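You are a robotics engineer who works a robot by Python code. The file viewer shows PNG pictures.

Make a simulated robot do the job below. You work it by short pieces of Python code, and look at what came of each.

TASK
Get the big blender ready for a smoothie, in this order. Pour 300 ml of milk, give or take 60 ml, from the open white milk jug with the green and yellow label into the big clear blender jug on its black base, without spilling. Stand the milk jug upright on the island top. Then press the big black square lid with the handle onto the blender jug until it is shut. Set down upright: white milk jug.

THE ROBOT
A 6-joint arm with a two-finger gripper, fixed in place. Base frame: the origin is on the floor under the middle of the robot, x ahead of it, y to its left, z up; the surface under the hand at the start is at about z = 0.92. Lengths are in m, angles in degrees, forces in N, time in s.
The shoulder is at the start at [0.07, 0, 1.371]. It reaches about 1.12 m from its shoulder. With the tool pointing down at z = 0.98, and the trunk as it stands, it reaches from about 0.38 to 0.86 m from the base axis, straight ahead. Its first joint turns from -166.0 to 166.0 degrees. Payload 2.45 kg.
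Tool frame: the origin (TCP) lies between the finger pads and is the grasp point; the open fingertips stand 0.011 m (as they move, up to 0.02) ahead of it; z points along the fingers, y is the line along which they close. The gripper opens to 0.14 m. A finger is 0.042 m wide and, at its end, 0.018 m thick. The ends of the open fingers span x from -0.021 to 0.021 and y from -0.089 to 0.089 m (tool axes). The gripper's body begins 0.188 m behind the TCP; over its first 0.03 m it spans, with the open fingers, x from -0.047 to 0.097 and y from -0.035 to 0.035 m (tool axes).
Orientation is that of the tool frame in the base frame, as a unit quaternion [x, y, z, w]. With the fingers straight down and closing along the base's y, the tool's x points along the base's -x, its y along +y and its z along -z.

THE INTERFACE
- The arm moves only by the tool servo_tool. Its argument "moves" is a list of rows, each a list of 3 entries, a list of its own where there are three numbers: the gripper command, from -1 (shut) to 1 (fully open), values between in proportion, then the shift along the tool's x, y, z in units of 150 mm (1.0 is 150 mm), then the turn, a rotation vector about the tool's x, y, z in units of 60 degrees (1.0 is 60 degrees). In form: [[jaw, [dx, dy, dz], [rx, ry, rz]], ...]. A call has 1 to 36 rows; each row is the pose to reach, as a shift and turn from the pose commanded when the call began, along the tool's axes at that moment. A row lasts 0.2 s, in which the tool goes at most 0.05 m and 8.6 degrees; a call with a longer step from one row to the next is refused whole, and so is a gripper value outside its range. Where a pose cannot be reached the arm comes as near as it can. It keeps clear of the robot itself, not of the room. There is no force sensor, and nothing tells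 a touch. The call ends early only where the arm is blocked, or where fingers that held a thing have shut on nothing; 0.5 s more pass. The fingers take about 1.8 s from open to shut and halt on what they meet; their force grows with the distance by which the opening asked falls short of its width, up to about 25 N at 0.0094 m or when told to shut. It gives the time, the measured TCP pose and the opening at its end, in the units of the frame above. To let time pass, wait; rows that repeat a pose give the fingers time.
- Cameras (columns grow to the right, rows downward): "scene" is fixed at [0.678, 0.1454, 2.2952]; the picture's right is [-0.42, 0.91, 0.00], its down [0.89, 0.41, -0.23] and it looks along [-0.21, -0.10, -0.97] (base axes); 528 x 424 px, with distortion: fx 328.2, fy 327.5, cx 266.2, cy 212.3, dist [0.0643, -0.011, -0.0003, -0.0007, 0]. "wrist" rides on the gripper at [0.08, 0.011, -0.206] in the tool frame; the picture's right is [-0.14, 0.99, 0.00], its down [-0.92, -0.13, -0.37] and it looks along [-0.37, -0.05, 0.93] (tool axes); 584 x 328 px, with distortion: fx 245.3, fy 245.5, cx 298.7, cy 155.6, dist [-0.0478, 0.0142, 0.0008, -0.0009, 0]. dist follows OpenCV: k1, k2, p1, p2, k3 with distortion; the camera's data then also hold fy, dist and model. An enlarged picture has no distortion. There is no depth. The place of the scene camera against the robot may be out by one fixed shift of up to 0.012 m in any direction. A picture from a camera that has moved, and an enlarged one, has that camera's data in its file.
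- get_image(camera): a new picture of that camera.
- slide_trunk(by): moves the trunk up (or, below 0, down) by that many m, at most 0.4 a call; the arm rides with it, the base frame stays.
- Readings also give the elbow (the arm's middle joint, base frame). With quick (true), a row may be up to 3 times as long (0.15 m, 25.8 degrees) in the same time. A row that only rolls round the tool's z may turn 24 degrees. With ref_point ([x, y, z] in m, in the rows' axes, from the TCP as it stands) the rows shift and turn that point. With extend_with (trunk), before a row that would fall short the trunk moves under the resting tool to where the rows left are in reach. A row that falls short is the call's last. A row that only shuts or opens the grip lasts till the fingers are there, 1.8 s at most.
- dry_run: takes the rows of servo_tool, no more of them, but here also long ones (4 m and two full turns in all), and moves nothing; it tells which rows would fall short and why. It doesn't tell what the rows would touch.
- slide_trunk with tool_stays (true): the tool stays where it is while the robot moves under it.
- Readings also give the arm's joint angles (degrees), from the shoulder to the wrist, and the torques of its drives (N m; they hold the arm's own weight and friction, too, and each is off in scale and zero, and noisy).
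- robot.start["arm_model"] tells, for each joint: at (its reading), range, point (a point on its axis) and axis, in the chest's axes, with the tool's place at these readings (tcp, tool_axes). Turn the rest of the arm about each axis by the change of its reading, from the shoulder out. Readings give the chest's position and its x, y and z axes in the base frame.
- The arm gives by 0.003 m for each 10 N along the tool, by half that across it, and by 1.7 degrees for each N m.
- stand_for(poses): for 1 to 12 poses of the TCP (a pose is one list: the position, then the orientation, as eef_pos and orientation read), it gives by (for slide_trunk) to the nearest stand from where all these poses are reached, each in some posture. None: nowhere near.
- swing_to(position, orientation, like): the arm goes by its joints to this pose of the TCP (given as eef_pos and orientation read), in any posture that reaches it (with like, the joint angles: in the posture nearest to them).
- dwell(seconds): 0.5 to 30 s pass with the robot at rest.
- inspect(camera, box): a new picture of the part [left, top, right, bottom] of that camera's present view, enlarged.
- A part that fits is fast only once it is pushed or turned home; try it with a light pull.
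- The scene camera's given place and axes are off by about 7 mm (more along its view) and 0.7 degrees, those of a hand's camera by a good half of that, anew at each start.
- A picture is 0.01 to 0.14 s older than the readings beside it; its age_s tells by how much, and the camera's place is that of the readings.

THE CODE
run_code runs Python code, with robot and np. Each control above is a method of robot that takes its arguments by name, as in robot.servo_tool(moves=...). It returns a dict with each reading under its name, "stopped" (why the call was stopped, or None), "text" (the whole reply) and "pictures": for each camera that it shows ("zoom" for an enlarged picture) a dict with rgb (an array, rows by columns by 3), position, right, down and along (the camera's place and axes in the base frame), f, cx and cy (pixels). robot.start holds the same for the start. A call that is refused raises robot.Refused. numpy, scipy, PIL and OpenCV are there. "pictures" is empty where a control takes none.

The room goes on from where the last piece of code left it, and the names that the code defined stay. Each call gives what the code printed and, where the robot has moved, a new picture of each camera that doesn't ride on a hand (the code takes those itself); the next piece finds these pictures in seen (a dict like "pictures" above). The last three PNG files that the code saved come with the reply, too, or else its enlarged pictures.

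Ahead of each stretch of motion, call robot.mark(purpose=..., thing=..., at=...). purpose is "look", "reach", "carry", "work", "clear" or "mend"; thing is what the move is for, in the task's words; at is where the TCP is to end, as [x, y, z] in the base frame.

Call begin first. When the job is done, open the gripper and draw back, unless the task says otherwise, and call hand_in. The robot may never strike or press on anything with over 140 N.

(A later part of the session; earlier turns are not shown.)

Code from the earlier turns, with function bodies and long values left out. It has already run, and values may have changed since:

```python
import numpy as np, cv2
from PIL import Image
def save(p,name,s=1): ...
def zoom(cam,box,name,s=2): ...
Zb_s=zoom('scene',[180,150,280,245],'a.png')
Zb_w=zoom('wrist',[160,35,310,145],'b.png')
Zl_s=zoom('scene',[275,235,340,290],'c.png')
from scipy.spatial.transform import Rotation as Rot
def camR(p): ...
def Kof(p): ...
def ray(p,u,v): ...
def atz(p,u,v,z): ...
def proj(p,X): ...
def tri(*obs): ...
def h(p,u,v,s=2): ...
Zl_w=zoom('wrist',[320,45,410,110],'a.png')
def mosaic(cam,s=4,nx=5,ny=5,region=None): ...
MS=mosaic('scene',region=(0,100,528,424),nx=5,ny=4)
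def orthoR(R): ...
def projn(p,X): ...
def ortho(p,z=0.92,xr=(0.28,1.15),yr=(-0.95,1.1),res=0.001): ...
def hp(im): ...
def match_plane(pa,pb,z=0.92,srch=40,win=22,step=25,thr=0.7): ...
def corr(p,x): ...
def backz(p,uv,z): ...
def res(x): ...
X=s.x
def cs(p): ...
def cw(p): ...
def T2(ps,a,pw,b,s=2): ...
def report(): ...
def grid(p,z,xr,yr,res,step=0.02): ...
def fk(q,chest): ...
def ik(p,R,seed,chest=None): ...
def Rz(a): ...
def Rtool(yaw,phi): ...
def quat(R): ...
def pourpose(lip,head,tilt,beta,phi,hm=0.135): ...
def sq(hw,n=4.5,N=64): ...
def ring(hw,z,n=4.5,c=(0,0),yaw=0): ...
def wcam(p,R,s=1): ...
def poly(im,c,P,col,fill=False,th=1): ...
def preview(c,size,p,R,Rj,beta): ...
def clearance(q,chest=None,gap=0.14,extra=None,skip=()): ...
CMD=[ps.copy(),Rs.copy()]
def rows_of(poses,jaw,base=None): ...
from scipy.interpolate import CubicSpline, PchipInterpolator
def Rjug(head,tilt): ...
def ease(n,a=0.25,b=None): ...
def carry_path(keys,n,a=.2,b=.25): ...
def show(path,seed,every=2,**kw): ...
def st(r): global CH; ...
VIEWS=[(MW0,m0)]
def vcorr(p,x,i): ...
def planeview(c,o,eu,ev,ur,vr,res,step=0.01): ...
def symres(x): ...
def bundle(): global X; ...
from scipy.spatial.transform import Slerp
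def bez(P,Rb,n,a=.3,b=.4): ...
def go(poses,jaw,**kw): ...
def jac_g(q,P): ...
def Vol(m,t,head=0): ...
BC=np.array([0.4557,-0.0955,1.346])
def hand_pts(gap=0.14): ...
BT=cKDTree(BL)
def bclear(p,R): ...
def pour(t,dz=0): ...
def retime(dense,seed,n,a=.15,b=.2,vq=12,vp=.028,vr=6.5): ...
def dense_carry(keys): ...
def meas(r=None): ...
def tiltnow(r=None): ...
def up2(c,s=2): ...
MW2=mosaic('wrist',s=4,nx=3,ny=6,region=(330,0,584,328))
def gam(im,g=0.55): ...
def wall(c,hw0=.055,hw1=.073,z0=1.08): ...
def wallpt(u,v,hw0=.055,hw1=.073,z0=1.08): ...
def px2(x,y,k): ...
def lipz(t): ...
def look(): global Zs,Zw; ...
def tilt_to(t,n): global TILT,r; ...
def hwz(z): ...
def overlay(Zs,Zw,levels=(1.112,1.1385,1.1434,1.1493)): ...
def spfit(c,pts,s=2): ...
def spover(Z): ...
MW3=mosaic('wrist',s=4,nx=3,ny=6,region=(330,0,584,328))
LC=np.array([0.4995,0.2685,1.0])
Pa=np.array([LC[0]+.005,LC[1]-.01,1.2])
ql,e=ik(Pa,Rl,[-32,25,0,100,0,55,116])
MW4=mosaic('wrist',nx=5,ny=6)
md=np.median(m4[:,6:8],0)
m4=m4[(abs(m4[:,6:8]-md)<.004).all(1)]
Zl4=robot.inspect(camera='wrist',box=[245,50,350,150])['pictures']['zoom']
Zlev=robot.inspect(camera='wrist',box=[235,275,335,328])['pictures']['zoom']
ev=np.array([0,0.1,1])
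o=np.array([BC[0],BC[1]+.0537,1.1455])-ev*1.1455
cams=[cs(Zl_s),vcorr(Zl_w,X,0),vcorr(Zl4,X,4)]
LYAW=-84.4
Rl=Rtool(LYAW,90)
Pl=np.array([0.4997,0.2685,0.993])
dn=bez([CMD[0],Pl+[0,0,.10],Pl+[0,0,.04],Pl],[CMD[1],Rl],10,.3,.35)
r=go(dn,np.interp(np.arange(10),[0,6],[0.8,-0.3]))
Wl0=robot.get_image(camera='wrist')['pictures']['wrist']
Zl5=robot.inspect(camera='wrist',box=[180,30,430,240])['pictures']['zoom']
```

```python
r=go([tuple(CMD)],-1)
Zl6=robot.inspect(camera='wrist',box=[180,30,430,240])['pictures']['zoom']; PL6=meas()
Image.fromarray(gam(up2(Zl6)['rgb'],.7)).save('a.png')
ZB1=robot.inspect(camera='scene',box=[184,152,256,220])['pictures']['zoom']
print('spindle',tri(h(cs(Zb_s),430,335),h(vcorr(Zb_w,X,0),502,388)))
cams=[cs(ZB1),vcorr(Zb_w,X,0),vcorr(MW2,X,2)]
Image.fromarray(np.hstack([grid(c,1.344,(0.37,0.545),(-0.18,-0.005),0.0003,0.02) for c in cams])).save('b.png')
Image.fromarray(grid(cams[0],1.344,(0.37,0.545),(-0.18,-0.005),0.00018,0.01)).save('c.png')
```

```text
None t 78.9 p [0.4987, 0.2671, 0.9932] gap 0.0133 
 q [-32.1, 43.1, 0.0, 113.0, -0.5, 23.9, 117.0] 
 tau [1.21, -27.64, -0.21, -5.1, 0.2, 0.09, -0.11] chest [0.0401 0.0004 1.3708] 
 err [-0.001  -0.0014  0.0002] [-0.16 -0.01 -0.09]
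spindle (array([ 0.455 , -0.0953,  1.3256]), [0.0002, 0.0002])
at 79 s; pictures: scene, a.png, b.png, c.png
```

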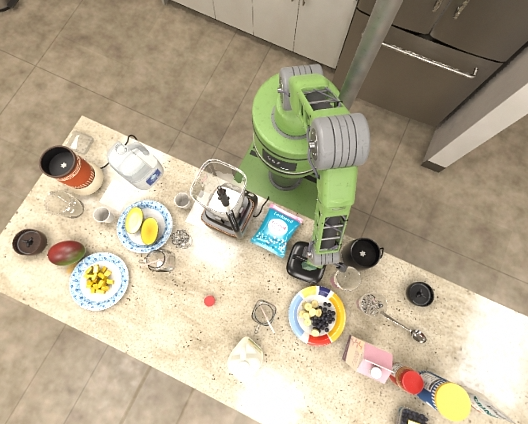

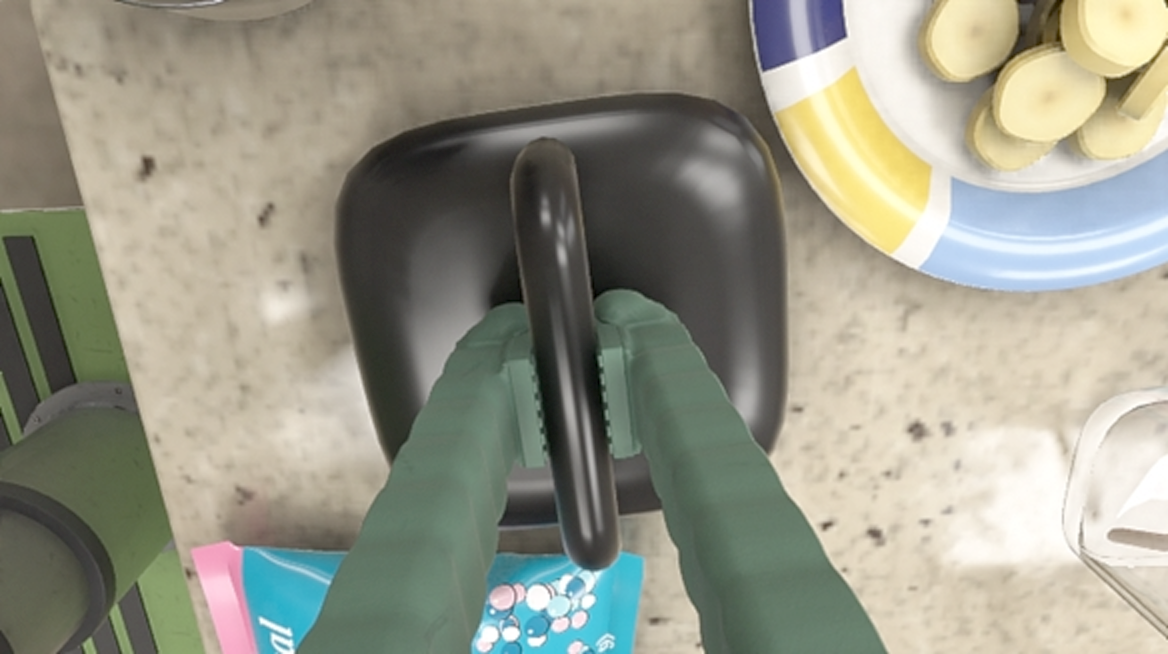

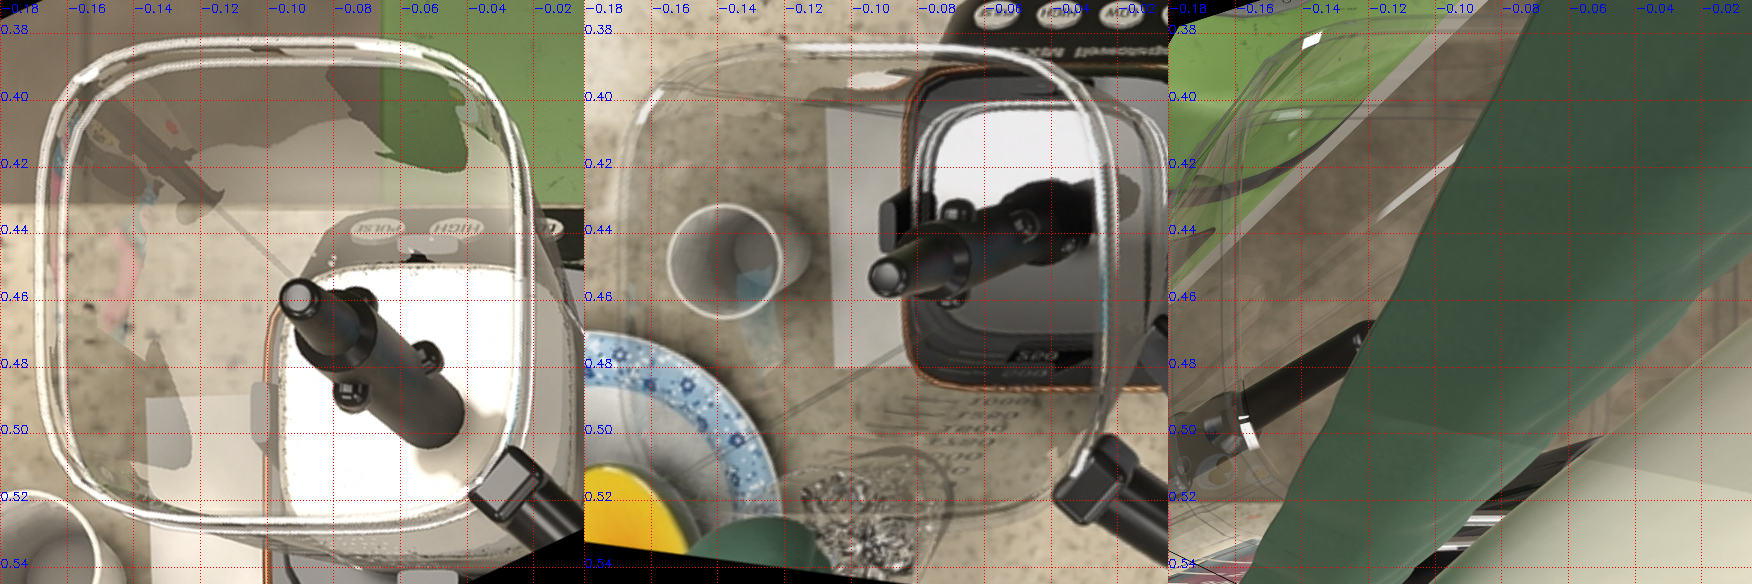

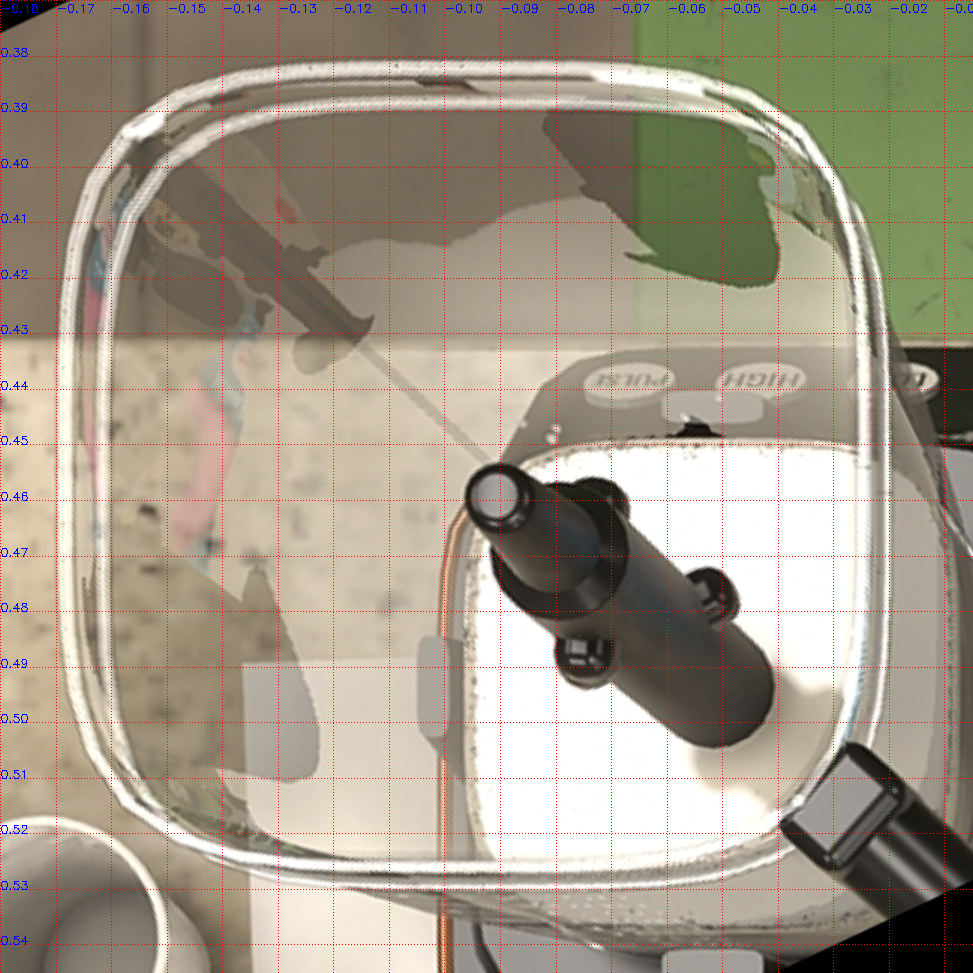

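```python
BC=np.array([0.4552,-0.0952,1.344]); Rb=Rtool(-90.2,90)
Ph=np.array([BC[0],BC[1]-0.0012,1.442])
K=np.array([[0,*CMD[0],0],[.15,.4997,.2685,1.10,0],[.42,.495,.235,1.31,.3],[.62,.482,.145,1.435,.7],[.8,.466,.02,1.462,.95],[1,*Ph,1]])
u=np.linspace(0,1,80);V=np.c_[CubicSpline(K[:,0],K[:,1:4],bc_type='natural')(u),PchipInterpolator(K[:,0],K[:,4])(u)]
V[:,:2]=PchipInterpolator(K[:,0],K[:,1:3])(u)
sl=Slerp([0,1],Rot.from_matrix([Rl,Rb]))
lp=retime([(v[:3],sl(np.clip(v[3],0,1)).as_matrix()) for v in V],np.array(r['joint angles']),22,.2,.25,vq=50)
LT=np.vstack([ring(.077,z) for z in(.045,.06,.074)])
cl=[round(BT.query(LT@R.T+p)[0].min(),3) for p,R in lp];print(np.array(cl))
show(lp,np.array(r['joint angles']),4,gap=.014)
d=robot.dry_run(moves=rows_of(lp,-1))['text'];print(d); assert min(cl)>.015 and 'every row is in reach' in d
robot.mark(purpose='carry',thing='big black square lid',at=[BC[0],BC[1],1.40])
r=go(lp,-1)
Zl7=robot.inspect(camera='wrist',box=[180,30,430,240])['pictures']['zoom']; PL7=meas()
Image.fromarray(gam(up2(Zl7)['rgb'],.7)).save('a.png')
Zs=zoom('scene',[165,130,275,240],'b.png')
def toolview(Z,PL,z): return gam(planeview(cw(Z),PL[0]+z*PL[1][:,2],PL[1][:,1],PL[1][:,0],(-.1,.1),(-.1,.1),0.0003,.01),.6)
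Image.fromarray(np.hstack([toolview(Zl6,PL6,.046),toolview(Zl7,PL7,.046)])).save('c.png')
```

```text
[0.257 0.248 0.236 0.227 0.223 0.217 0.209 0.2   0.186 0.157 0.129 0.102
 0.076 0.051 0.037 0.039 0.04  0.037 0.031 0.026 0.022 0.02 ]
0 [0.5   0.268 1.   ] [-32.  42.   0. 113.  -0.  25. 116.] dq 0.9 0 0 [('bullet', 0.069), ('cup', 0.069)]
4 [0.5   0.268 1.128] [-32.  28.   0. 113.  -0.  39. 116.] dq 4.8 0.04 0.1 [('cup', 0.077), ('bullet', 0.086)]
8 [0.496 0.242 1.283] [-30.  14.   0. 107.  -0.  59. 115.] dq 5.1 0.039 0.4 [('bullet', 0.184), ('bl_handle', 0.189)]
12 [0.485 0.166 1.418] [-22.   3.   0. 100.  -0.  77. 110.] dq 3.8 0.039 0.6 [('bl_handle', 0.129), ('blender', 0.155)]
16 [0.466 0.02  1.462] [ -3.  -4.   0. 101.  -0.  83.  93.] dq 5.5 0.039 0.3 [('blender', 0.097), ('bl_handle', 0.104)]
20 [ 0.456 -0.091  1.443] [ 13.  -4.   0. 104.  -0.  80.  77.] dq 2.3 0.016 0.0 [('blender', 0.078), ('bl_handle', 0.103)]
21 [ 0.455 -0.096  1.442] [ 14.  -4.   0. 104.  -0.  80.  76.] dq 0.8 0.006 0.0 [('blender', 0.077), ('bl_handle', 0.104)]
every row is in reach
None t 83.8 p [0.4558, -0.095, 1.441] gap 0.0133 
 q [13.7, -3.7, 0.0, 103.8, -0.2, 80.1, 76.3] 
 tau [1.66, -12.55, -0.25, -11.14, 0.06, 0.13, -0.03] chest [0.0401 0.0005 1.3708] 
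 err [ 0.0006  0.0014 -0.001 ] [-0.16  0.16  0.2 ]
b.png (425, 528, 3) 1269.6 441.4 317.6
at 84 s; pictures: scene, a.png, b.png, c.png
```

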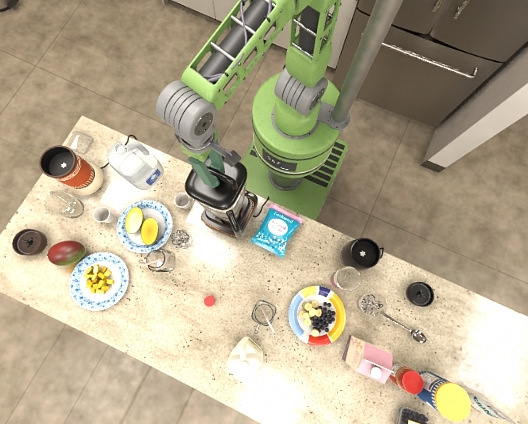

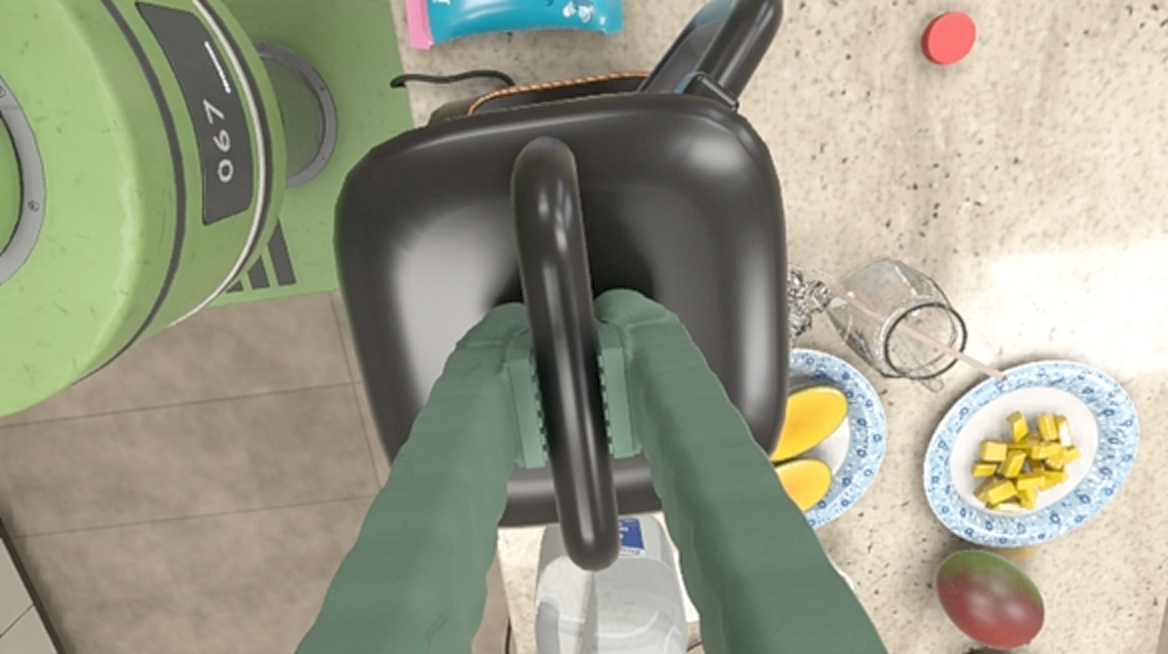

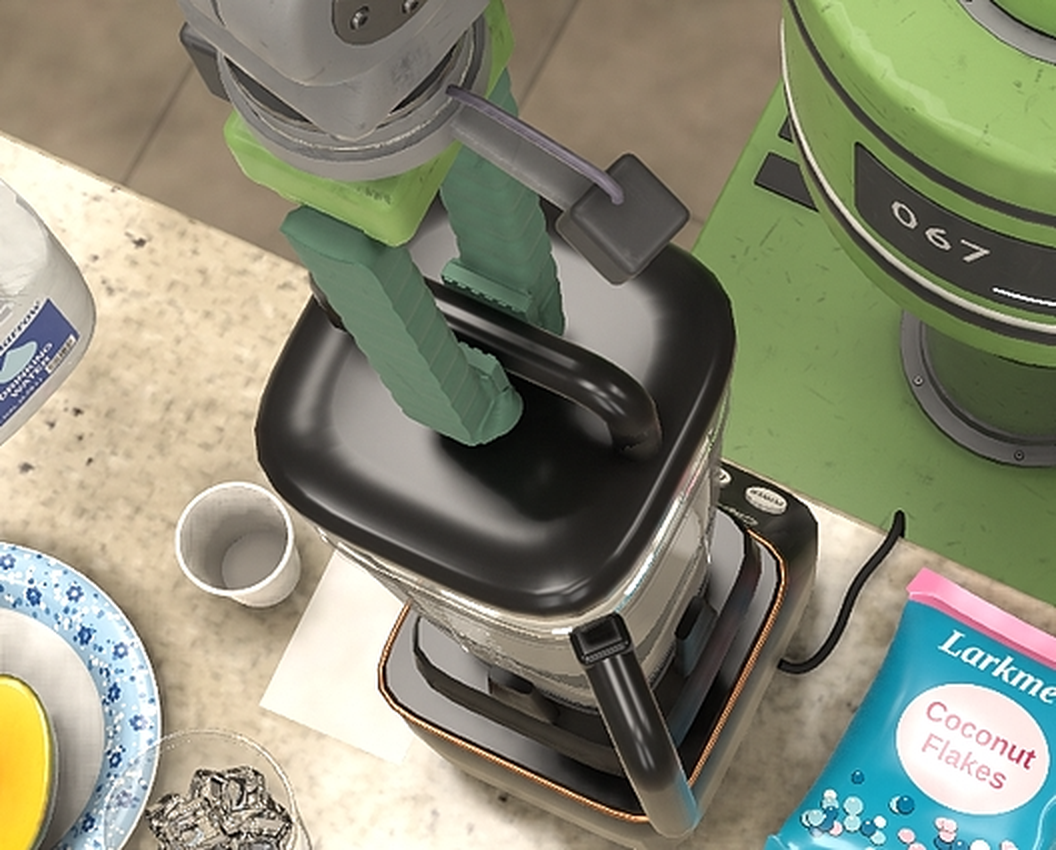

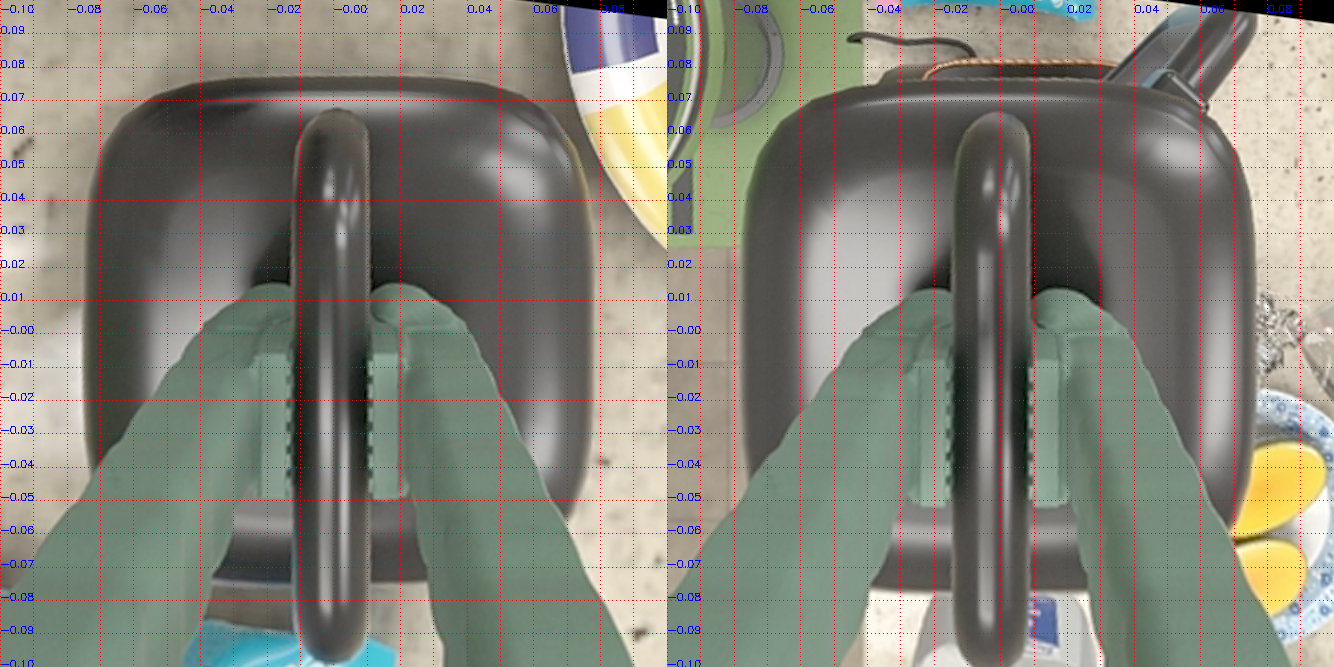

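```python
MW5=mosaic('wrist',nx=5,ny=6)
m5=match_plane(cs(MS),cw(MW5),srch=15,thr=0.8); md=np.median(m5[:,6:8],0); m5=m5[(abs(m5[:,6:8]-md)<.004).all(1)]; print(len(m5),md)
VIEWS.append((MW5,m5)); bundle()
print('spindle',tri(h(cs(Zb_s),430,335),h(vcorr(Zb_w,X,0),502,388)))
ZB2=robot.inspect(camera='scene',box=[180,148,256,220])['pictures']['zoom']
def lidview(c,z):
    im=gam(ortho(c,z,(0.365,0.545),(-0.185,-0.005),0.00025),.7).copy()
    for x,y,_ in ring(.0762,z,c=BC[:2]): cv2.circle(im,(int(round((y+.185)/.00025)),int(round((x-.365)/.00025))),2,(255,0,0),-1)
    return im
Image.fromarray(np.hstack([lidview(cs(ZB2),1.395),lidview(vcorr(Zl7,X,5),1.395)])).save('a.png')
```

```text
244 [-0.0003  0.0005]
scene [0.0074 0.002  0.0161] [ 0.0342  0.5241 -0.5649] wrist [-0.0039  0.002  -0.0021] [-0.4261  0.2941 -0.4375] z 0.9202468045995676
sd [0.0008 0.0008 0.001 ] [0.0003 0.0005 0.0006] 0.0007621302441242139
[[ 0.0002  0.0002 -0.     -0.0014  0.0011  0.0017]
 [ 0.     -0.0005 -0.0003 -0.0001  0.0008  0.0009]
 [-0.      0.0003  0.0006 -0.0012 -0.0014  0.0012]
 [-0.0007 -0.0006 -0.0005  0.0025 -0.0028 -0.0039]
 [ 0.      0.0005 -0.0002 -0.0001 -0.0004  0.0002]
 [-0.0006  0.0001  0.0005 -0.0001  0.0013  0.0001]]
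[0.1065 0.3919 1.6508]
spindle (array([ 0.4558, -0.0956,  1.3256]), [0.0002, 0.0002])
at 84 s; pictures: a.png
```

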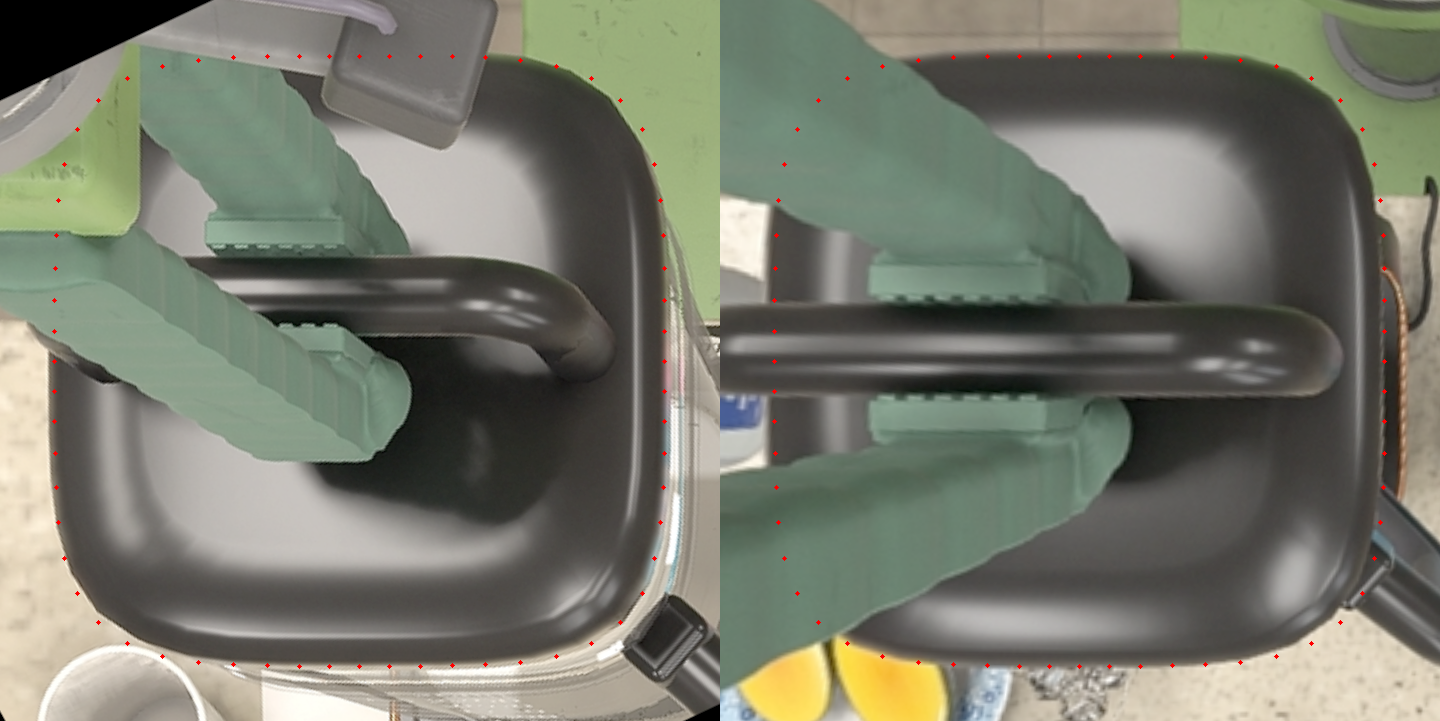

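```python
BC=np.array([0.4558,-0.0956,1.344])
Pxy=CMD[0][:2]+[0.0012,0.0006]; tau0=np.array(r['joint torques'])
def force():
    J=jac_g(r['joint angles'],meas()[0]); d=np.array(r['joint torques'])-tau0; print('press N (shoulder, elbow)',(-d/(J+1e-9))[[1,3]].round(1))
robot.mark(purpose='work',thing='press the big black square lid onto the blender jug',at=[*Pxy,1.392])
P1=np.r_[Pxy,1.404]
r=go(bez([CMD[0],np.r_[Pxy,1.43],np.r_[Pxy,1.415],P1],[Rb,Rb],7,.3,.3),-1); force()
Zl8=robot.inspect(camera='wrist',box=[180,30,430,240])['pictures']['zoom']
Image.fromarray(gam(up2(Zl8)['rgb'],.7)).save('a.png')
Zs=zoom('scene',[180,148,266,236],'b.png')
```

```text
None t 85.4 p [0.4565, -0.0957, 1.4106] gap 0.0133 
 q [13.7, -3.2, 0.0, 107.8, -0.1, 75.3, 76.3] 
 tau [0.85, -4.26, -0.27, -4.06, -0.06, -0.32, 0.08] chest [0.04   0.     1.3711] 
 err [0.0001 0.0001 0.0066] [-0.24 -0.24  0.2 ]
press N (shoulder, elbow) [20.8 18.6]
b.png (425, 528, 3) 1585.5 471.4 310.3
at 85 s; pictures: scene, a.png, b.png
```

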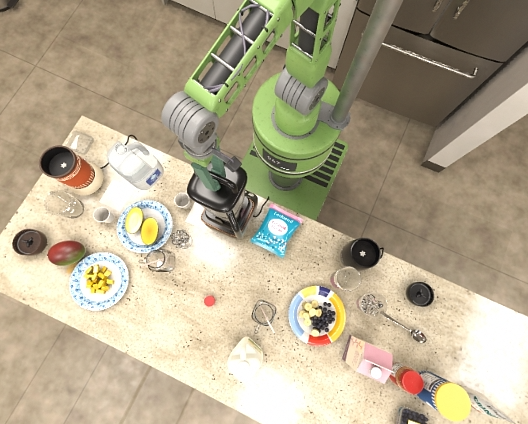

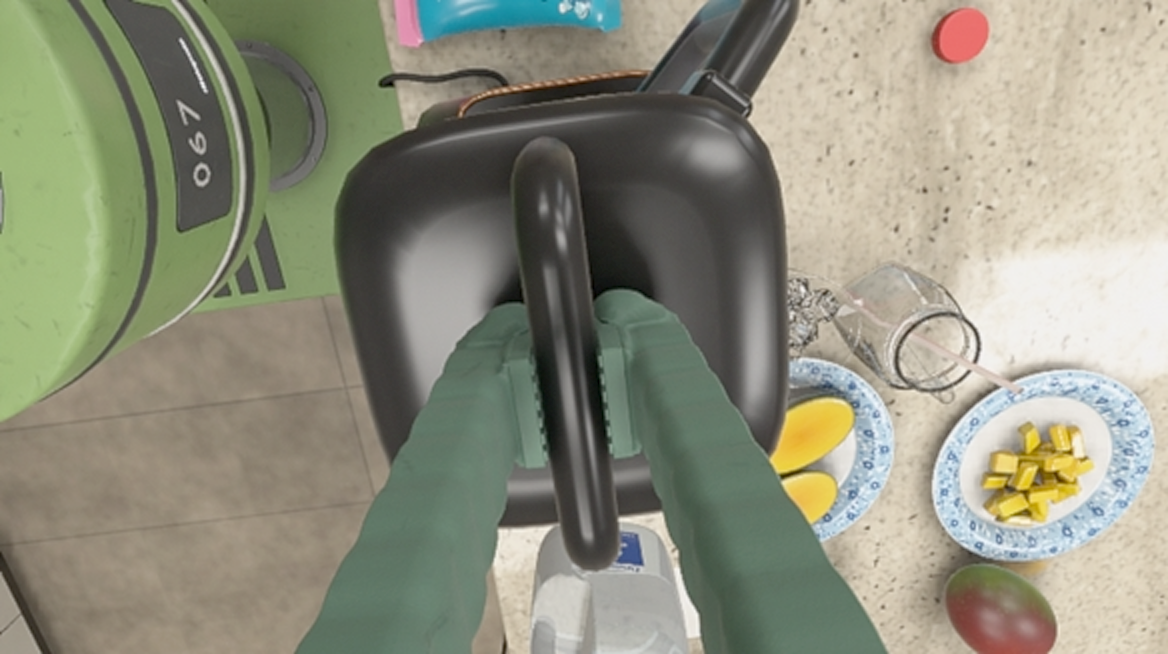

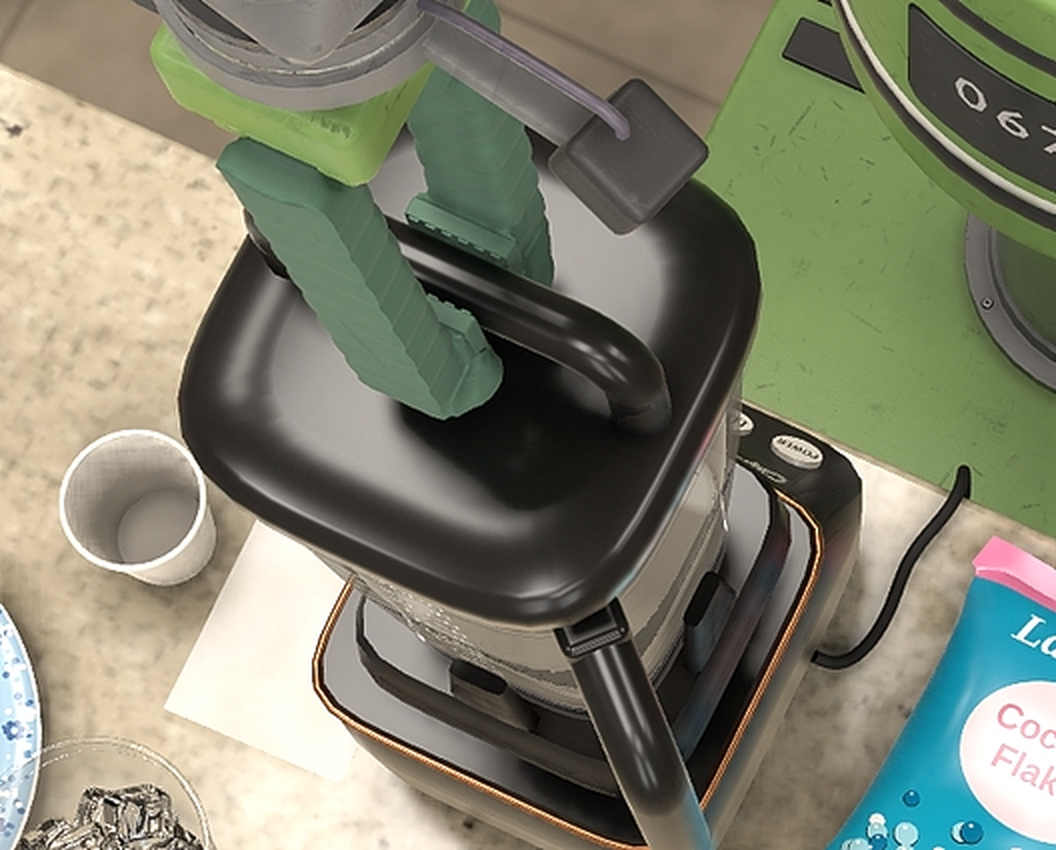

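```python
r=go([(np.r_[Pxy,z],Rb) for z in(1.402,1.400,1.398,1.396)],-1); force()
Zl9=robot.inspect(camera='wrist',box=[180,30,430,240])['pictures']['zoom']
Image.fromarray(gam(up2(Zl9)['rgb'],.7)).save('a.png')
Zs8=Zs; Zs=zoom('scene',[180,148,266,236],'b.png')
```

```text
None t 86.6 p [0.4547, -0.095, 1.4086] gap 0.0133 
 q [13.7, -3.3, 0.0, 108.3, -0.2, 74.6, 76.3] 
 tau [2.35, 0.57, -0.5, 0.15, -0.9, -0.25, 0.04] chest [0.0396 0.0005 1.371 ] 
 err [-0.0017  0.0008  0.0126] [-0.16 -0.49  0.2 ]
press N (shoulder, elbow) [33.1 29.7]
b.png (425, 528, 3) 1585.5 471.4 310.3
at 87 s; pictures: scene, a.png, b.png
```

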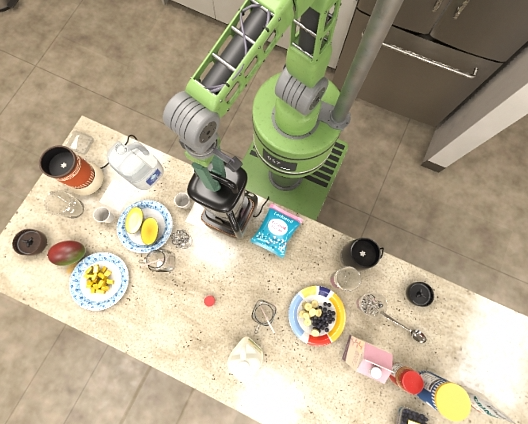

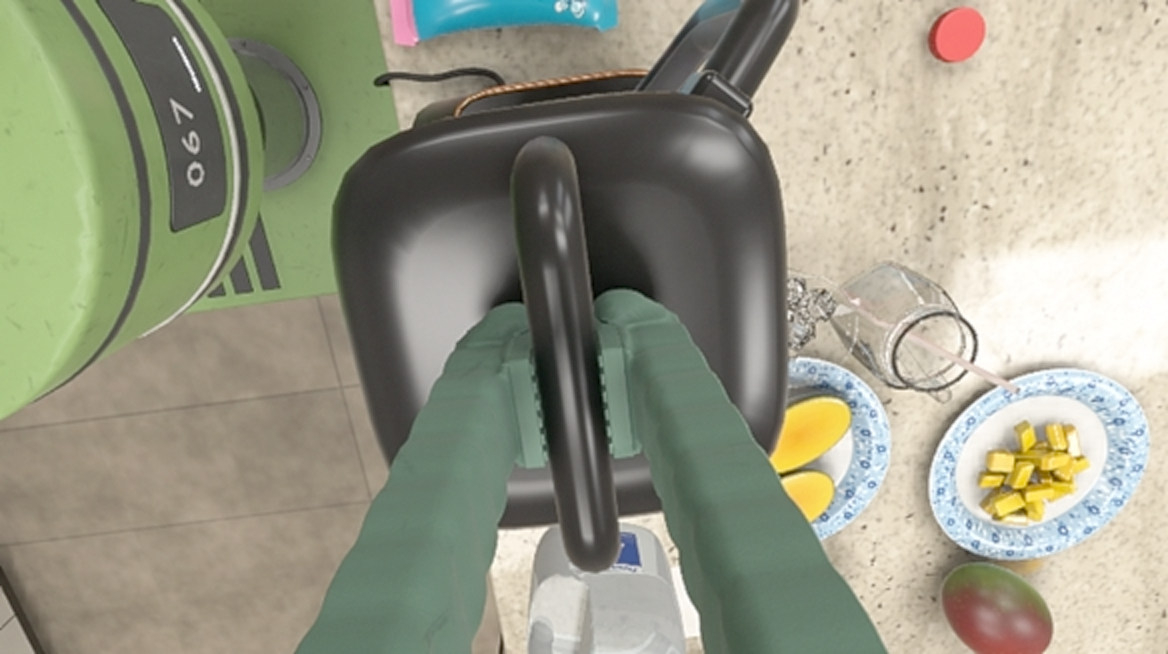

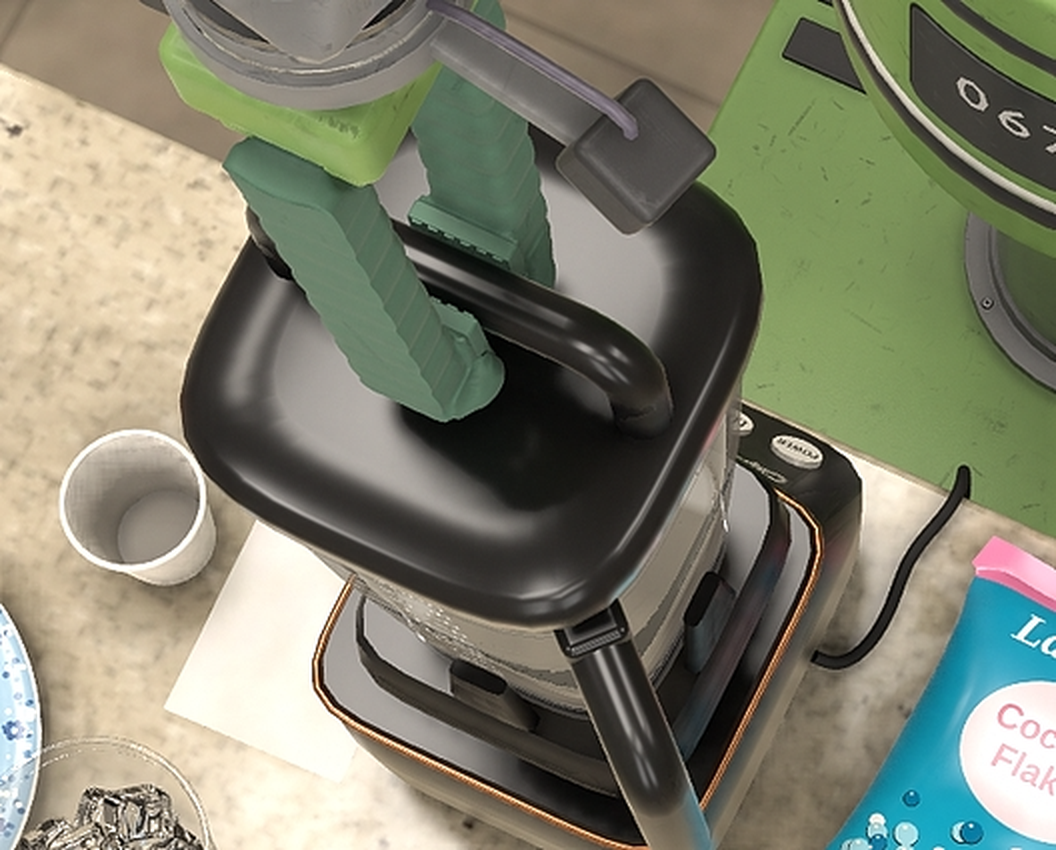

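```python
ims=[]
for i,M in((2,MW2),(3,MW3)):
    c=vcorr(M,X,i); o=np.array([0.4995,0.2685,0])-0.0762*Rz(5.6)[:,1]
    ims.append(gam(planeview(c,o,Rz(5.6)[:,0],[0,0,1],(-.09,.12),(.89,1.08),0.0003,0.01),.45))
Image.fromarray(np.hstack(ims)).save('a.png')
Image.fromarray(np.hstack([gam(ortho(vcorr(M,X,i),0.92,(0.42,0.62),(0.15,0.35),0.0003),.45) for i,M in((2,MW2),(3,MW3))])).save('b.png')
Z=robot.inspect(camera='scene',box=[205,170,255,220])['pictures']['zoom']; Image.fromarray(gam(up2(Z)['rgb'],.6)).save('c.png')
```

```text
at 87 s; pictures: a.png, b.png, c.png
```

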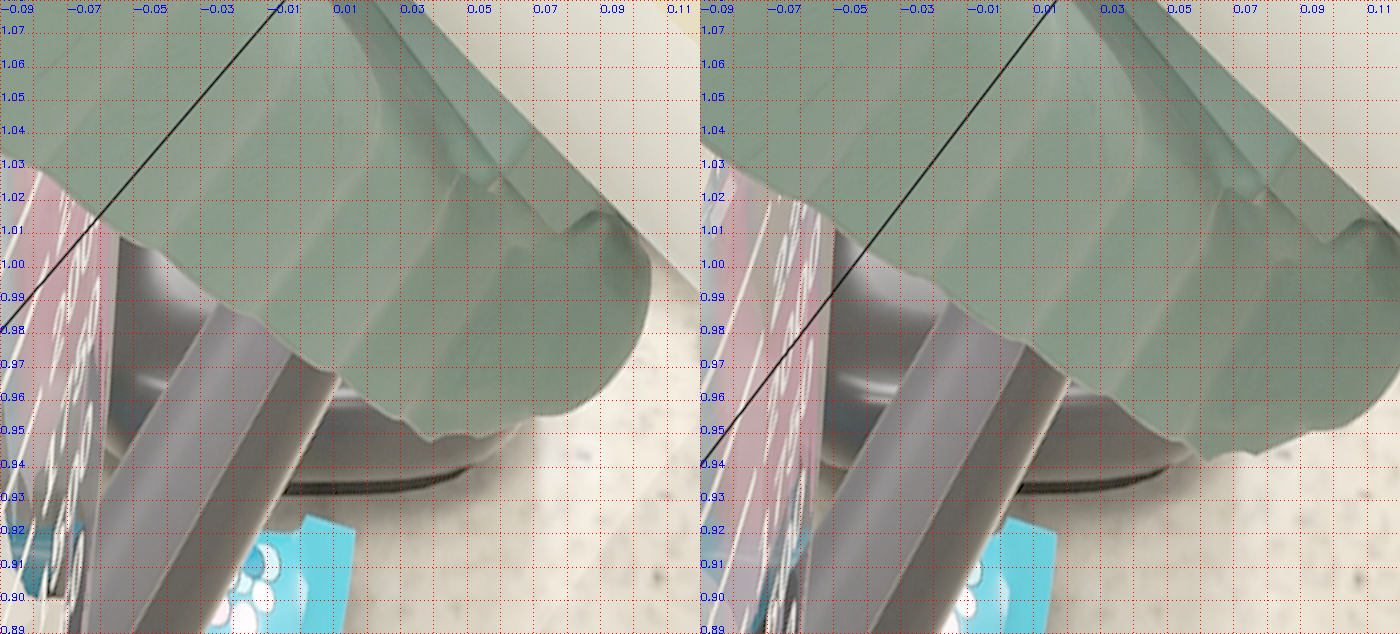

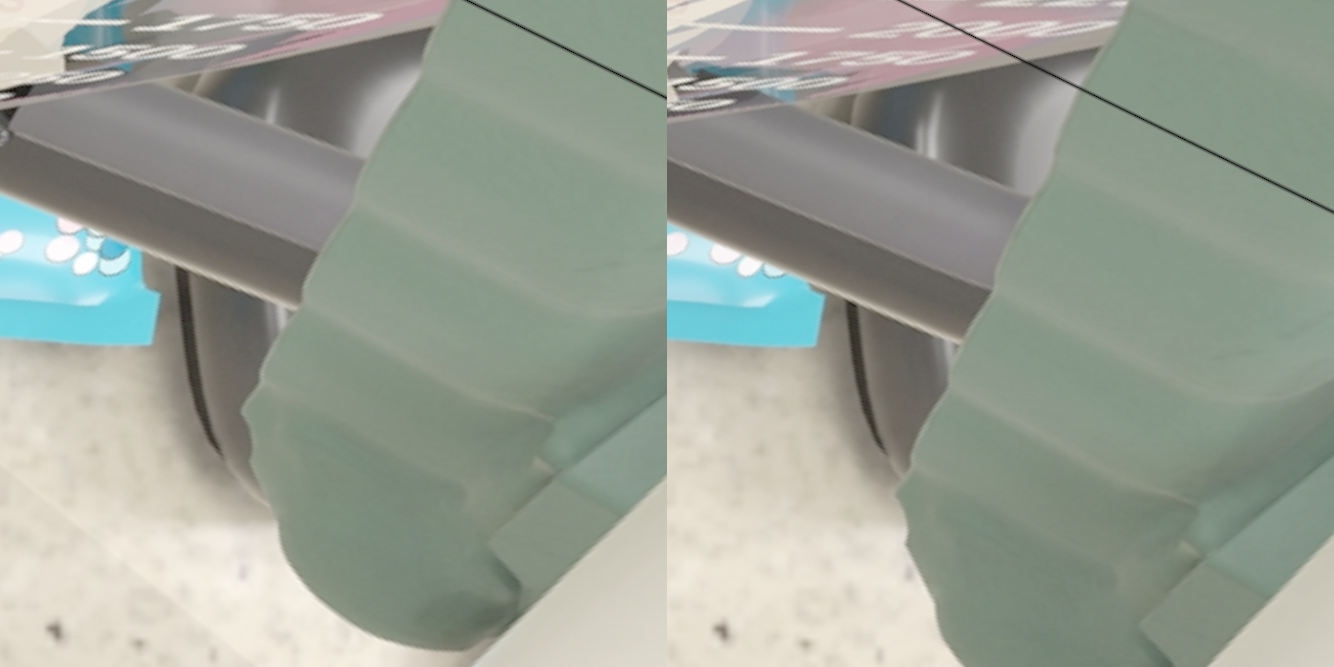

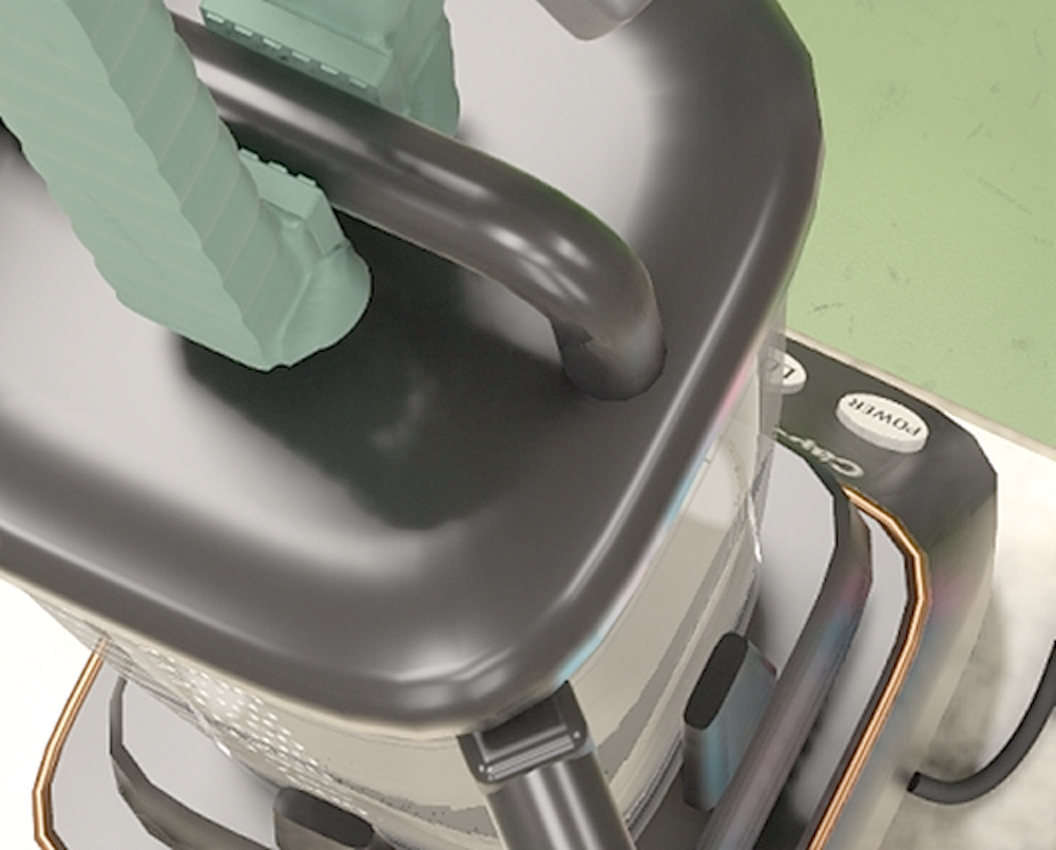

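```python
def enh(im):
    g=cv2.cvtColor(im,cv2.COLOR_RGB2GRAY).astype(np.float32); g=128+6*(g-cv2.GaussianBlur(g,(0,0),15)); return np.dstack([g.clip(0,255).astype(np.uint8)]*3)
ims=[]
for i,M in((2,MW2),(3,MW3)):
    c=vcorr(M,X,i); c['rgb']=enh(c['rgb'])
    ims.append(planeview(c,[BC[0],BC[1]-0.072,0],[1,0,0],[0,0,1],(-.08,.08),(1.31,1.39),0.00013,0.01))
Image.fromarray(np.vstack(ims)).save('a.png')
ims=[]
for i,M in((2,MW2),(3,MW3),(0,Zb_w)):
    c=vcorr(M,X,i); c['rgb']=enh(c['rgb']); ims.append(grid(c,1.348,(0.37,0.545),(-0.18,-0.06),0.00022,0.01))
Image.fromarray(np.hstack(ims)).save('b.png')
```

```text
at 87 s; pictures: a.png, b.png
```

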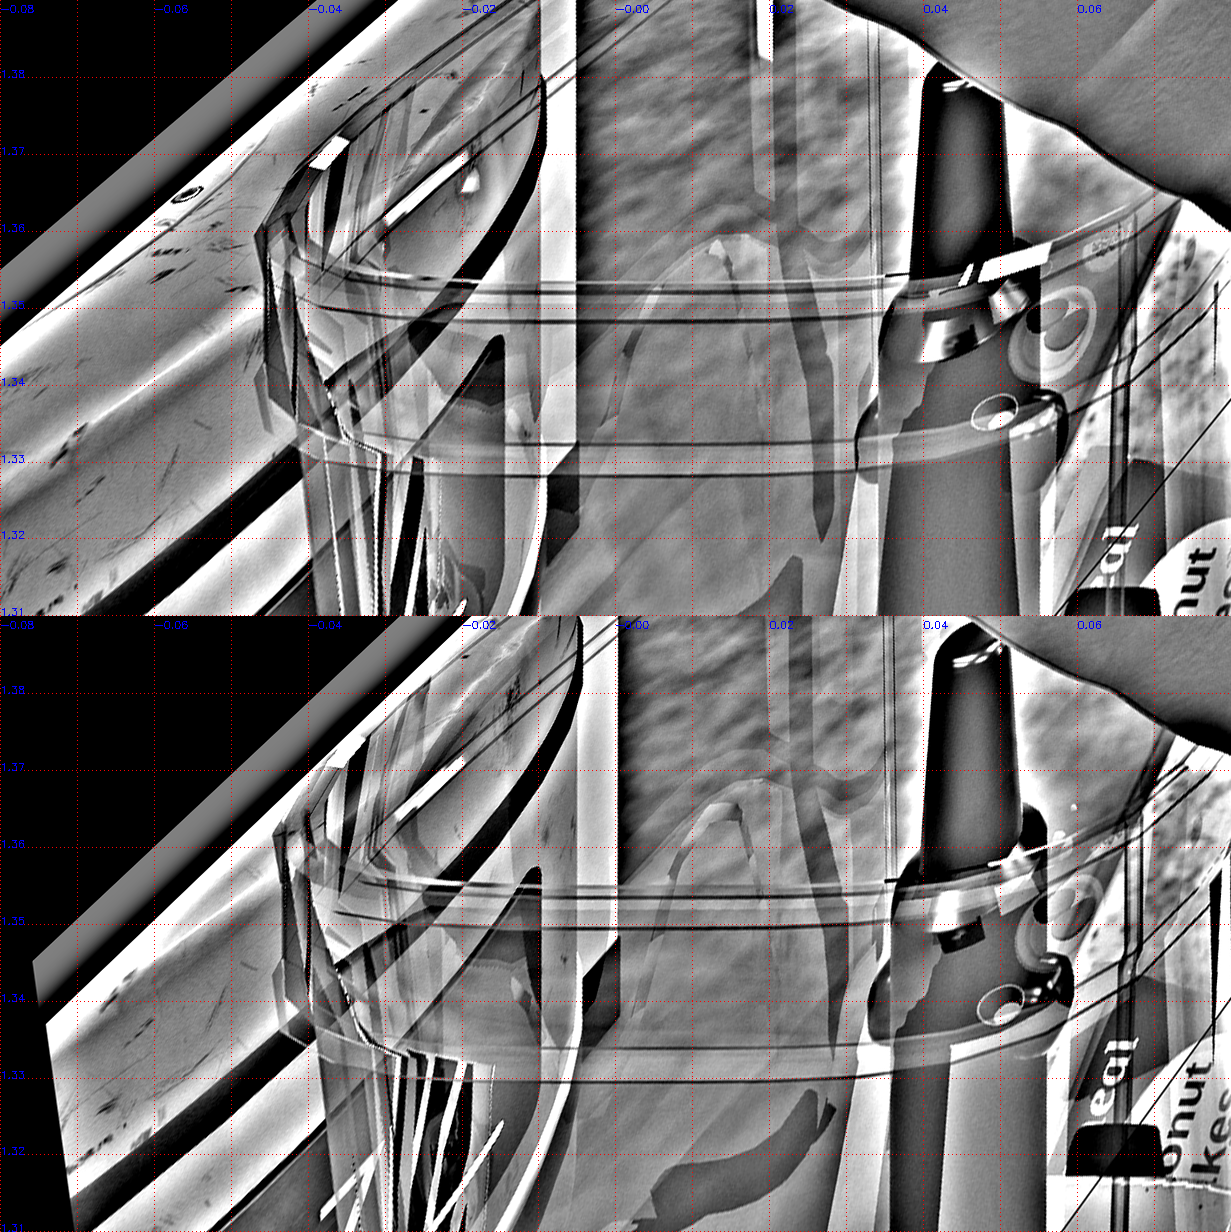

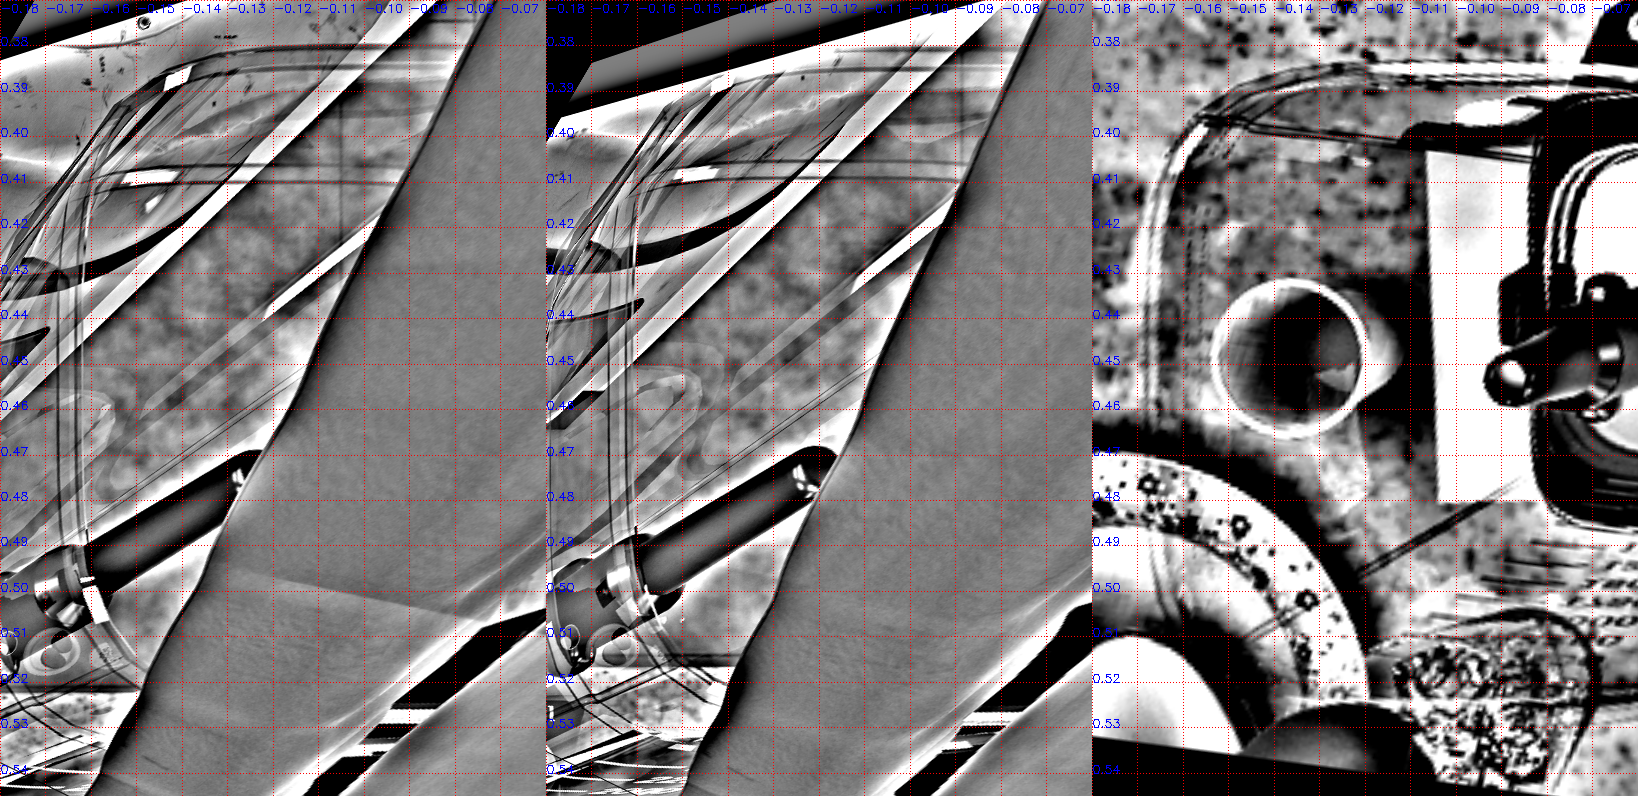

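```python
Zhome=Z
r=go([(np.r_[Pxy,z],Rb) for z in(1.401,1.406,1.410,1.412,1.4132)],-1); force()
Z=robot.inspect(camera='scene',box=[205,170,255,220])['pictures']['zoom']; Image.fromarray(gam(up2(Z)['rgb'],.6)).save('a.png')
Image.fromarray(cv2.resize((cv2.absdiff(Z['rgb'],Zhome['rgb']).astype(int)*3).clip(0,255).astype(np.uint8),None,fx=2,fy=2)).save('b.png')
```

```text
None t 87.8 p [0.4569, -0.0957, 1.4093] gap 0.0133 
 q [13.8, -3.2, 0.0, 107.9, -0.2, 75.4, 76.3] 
 tau [0.67, -17.77, -0.29, -15.4, -0.02, 0.38, -0.03] chest [ 0.0414 -0.0012  1.3709] 
 err [ 0.0005  0.0001 -0.0039] [-0.24  0.24  0.2 ]
press N (shoulder, elbow) [-13.2 -11.2]
at 88 s; pictures: scene, a.png, b.png
```

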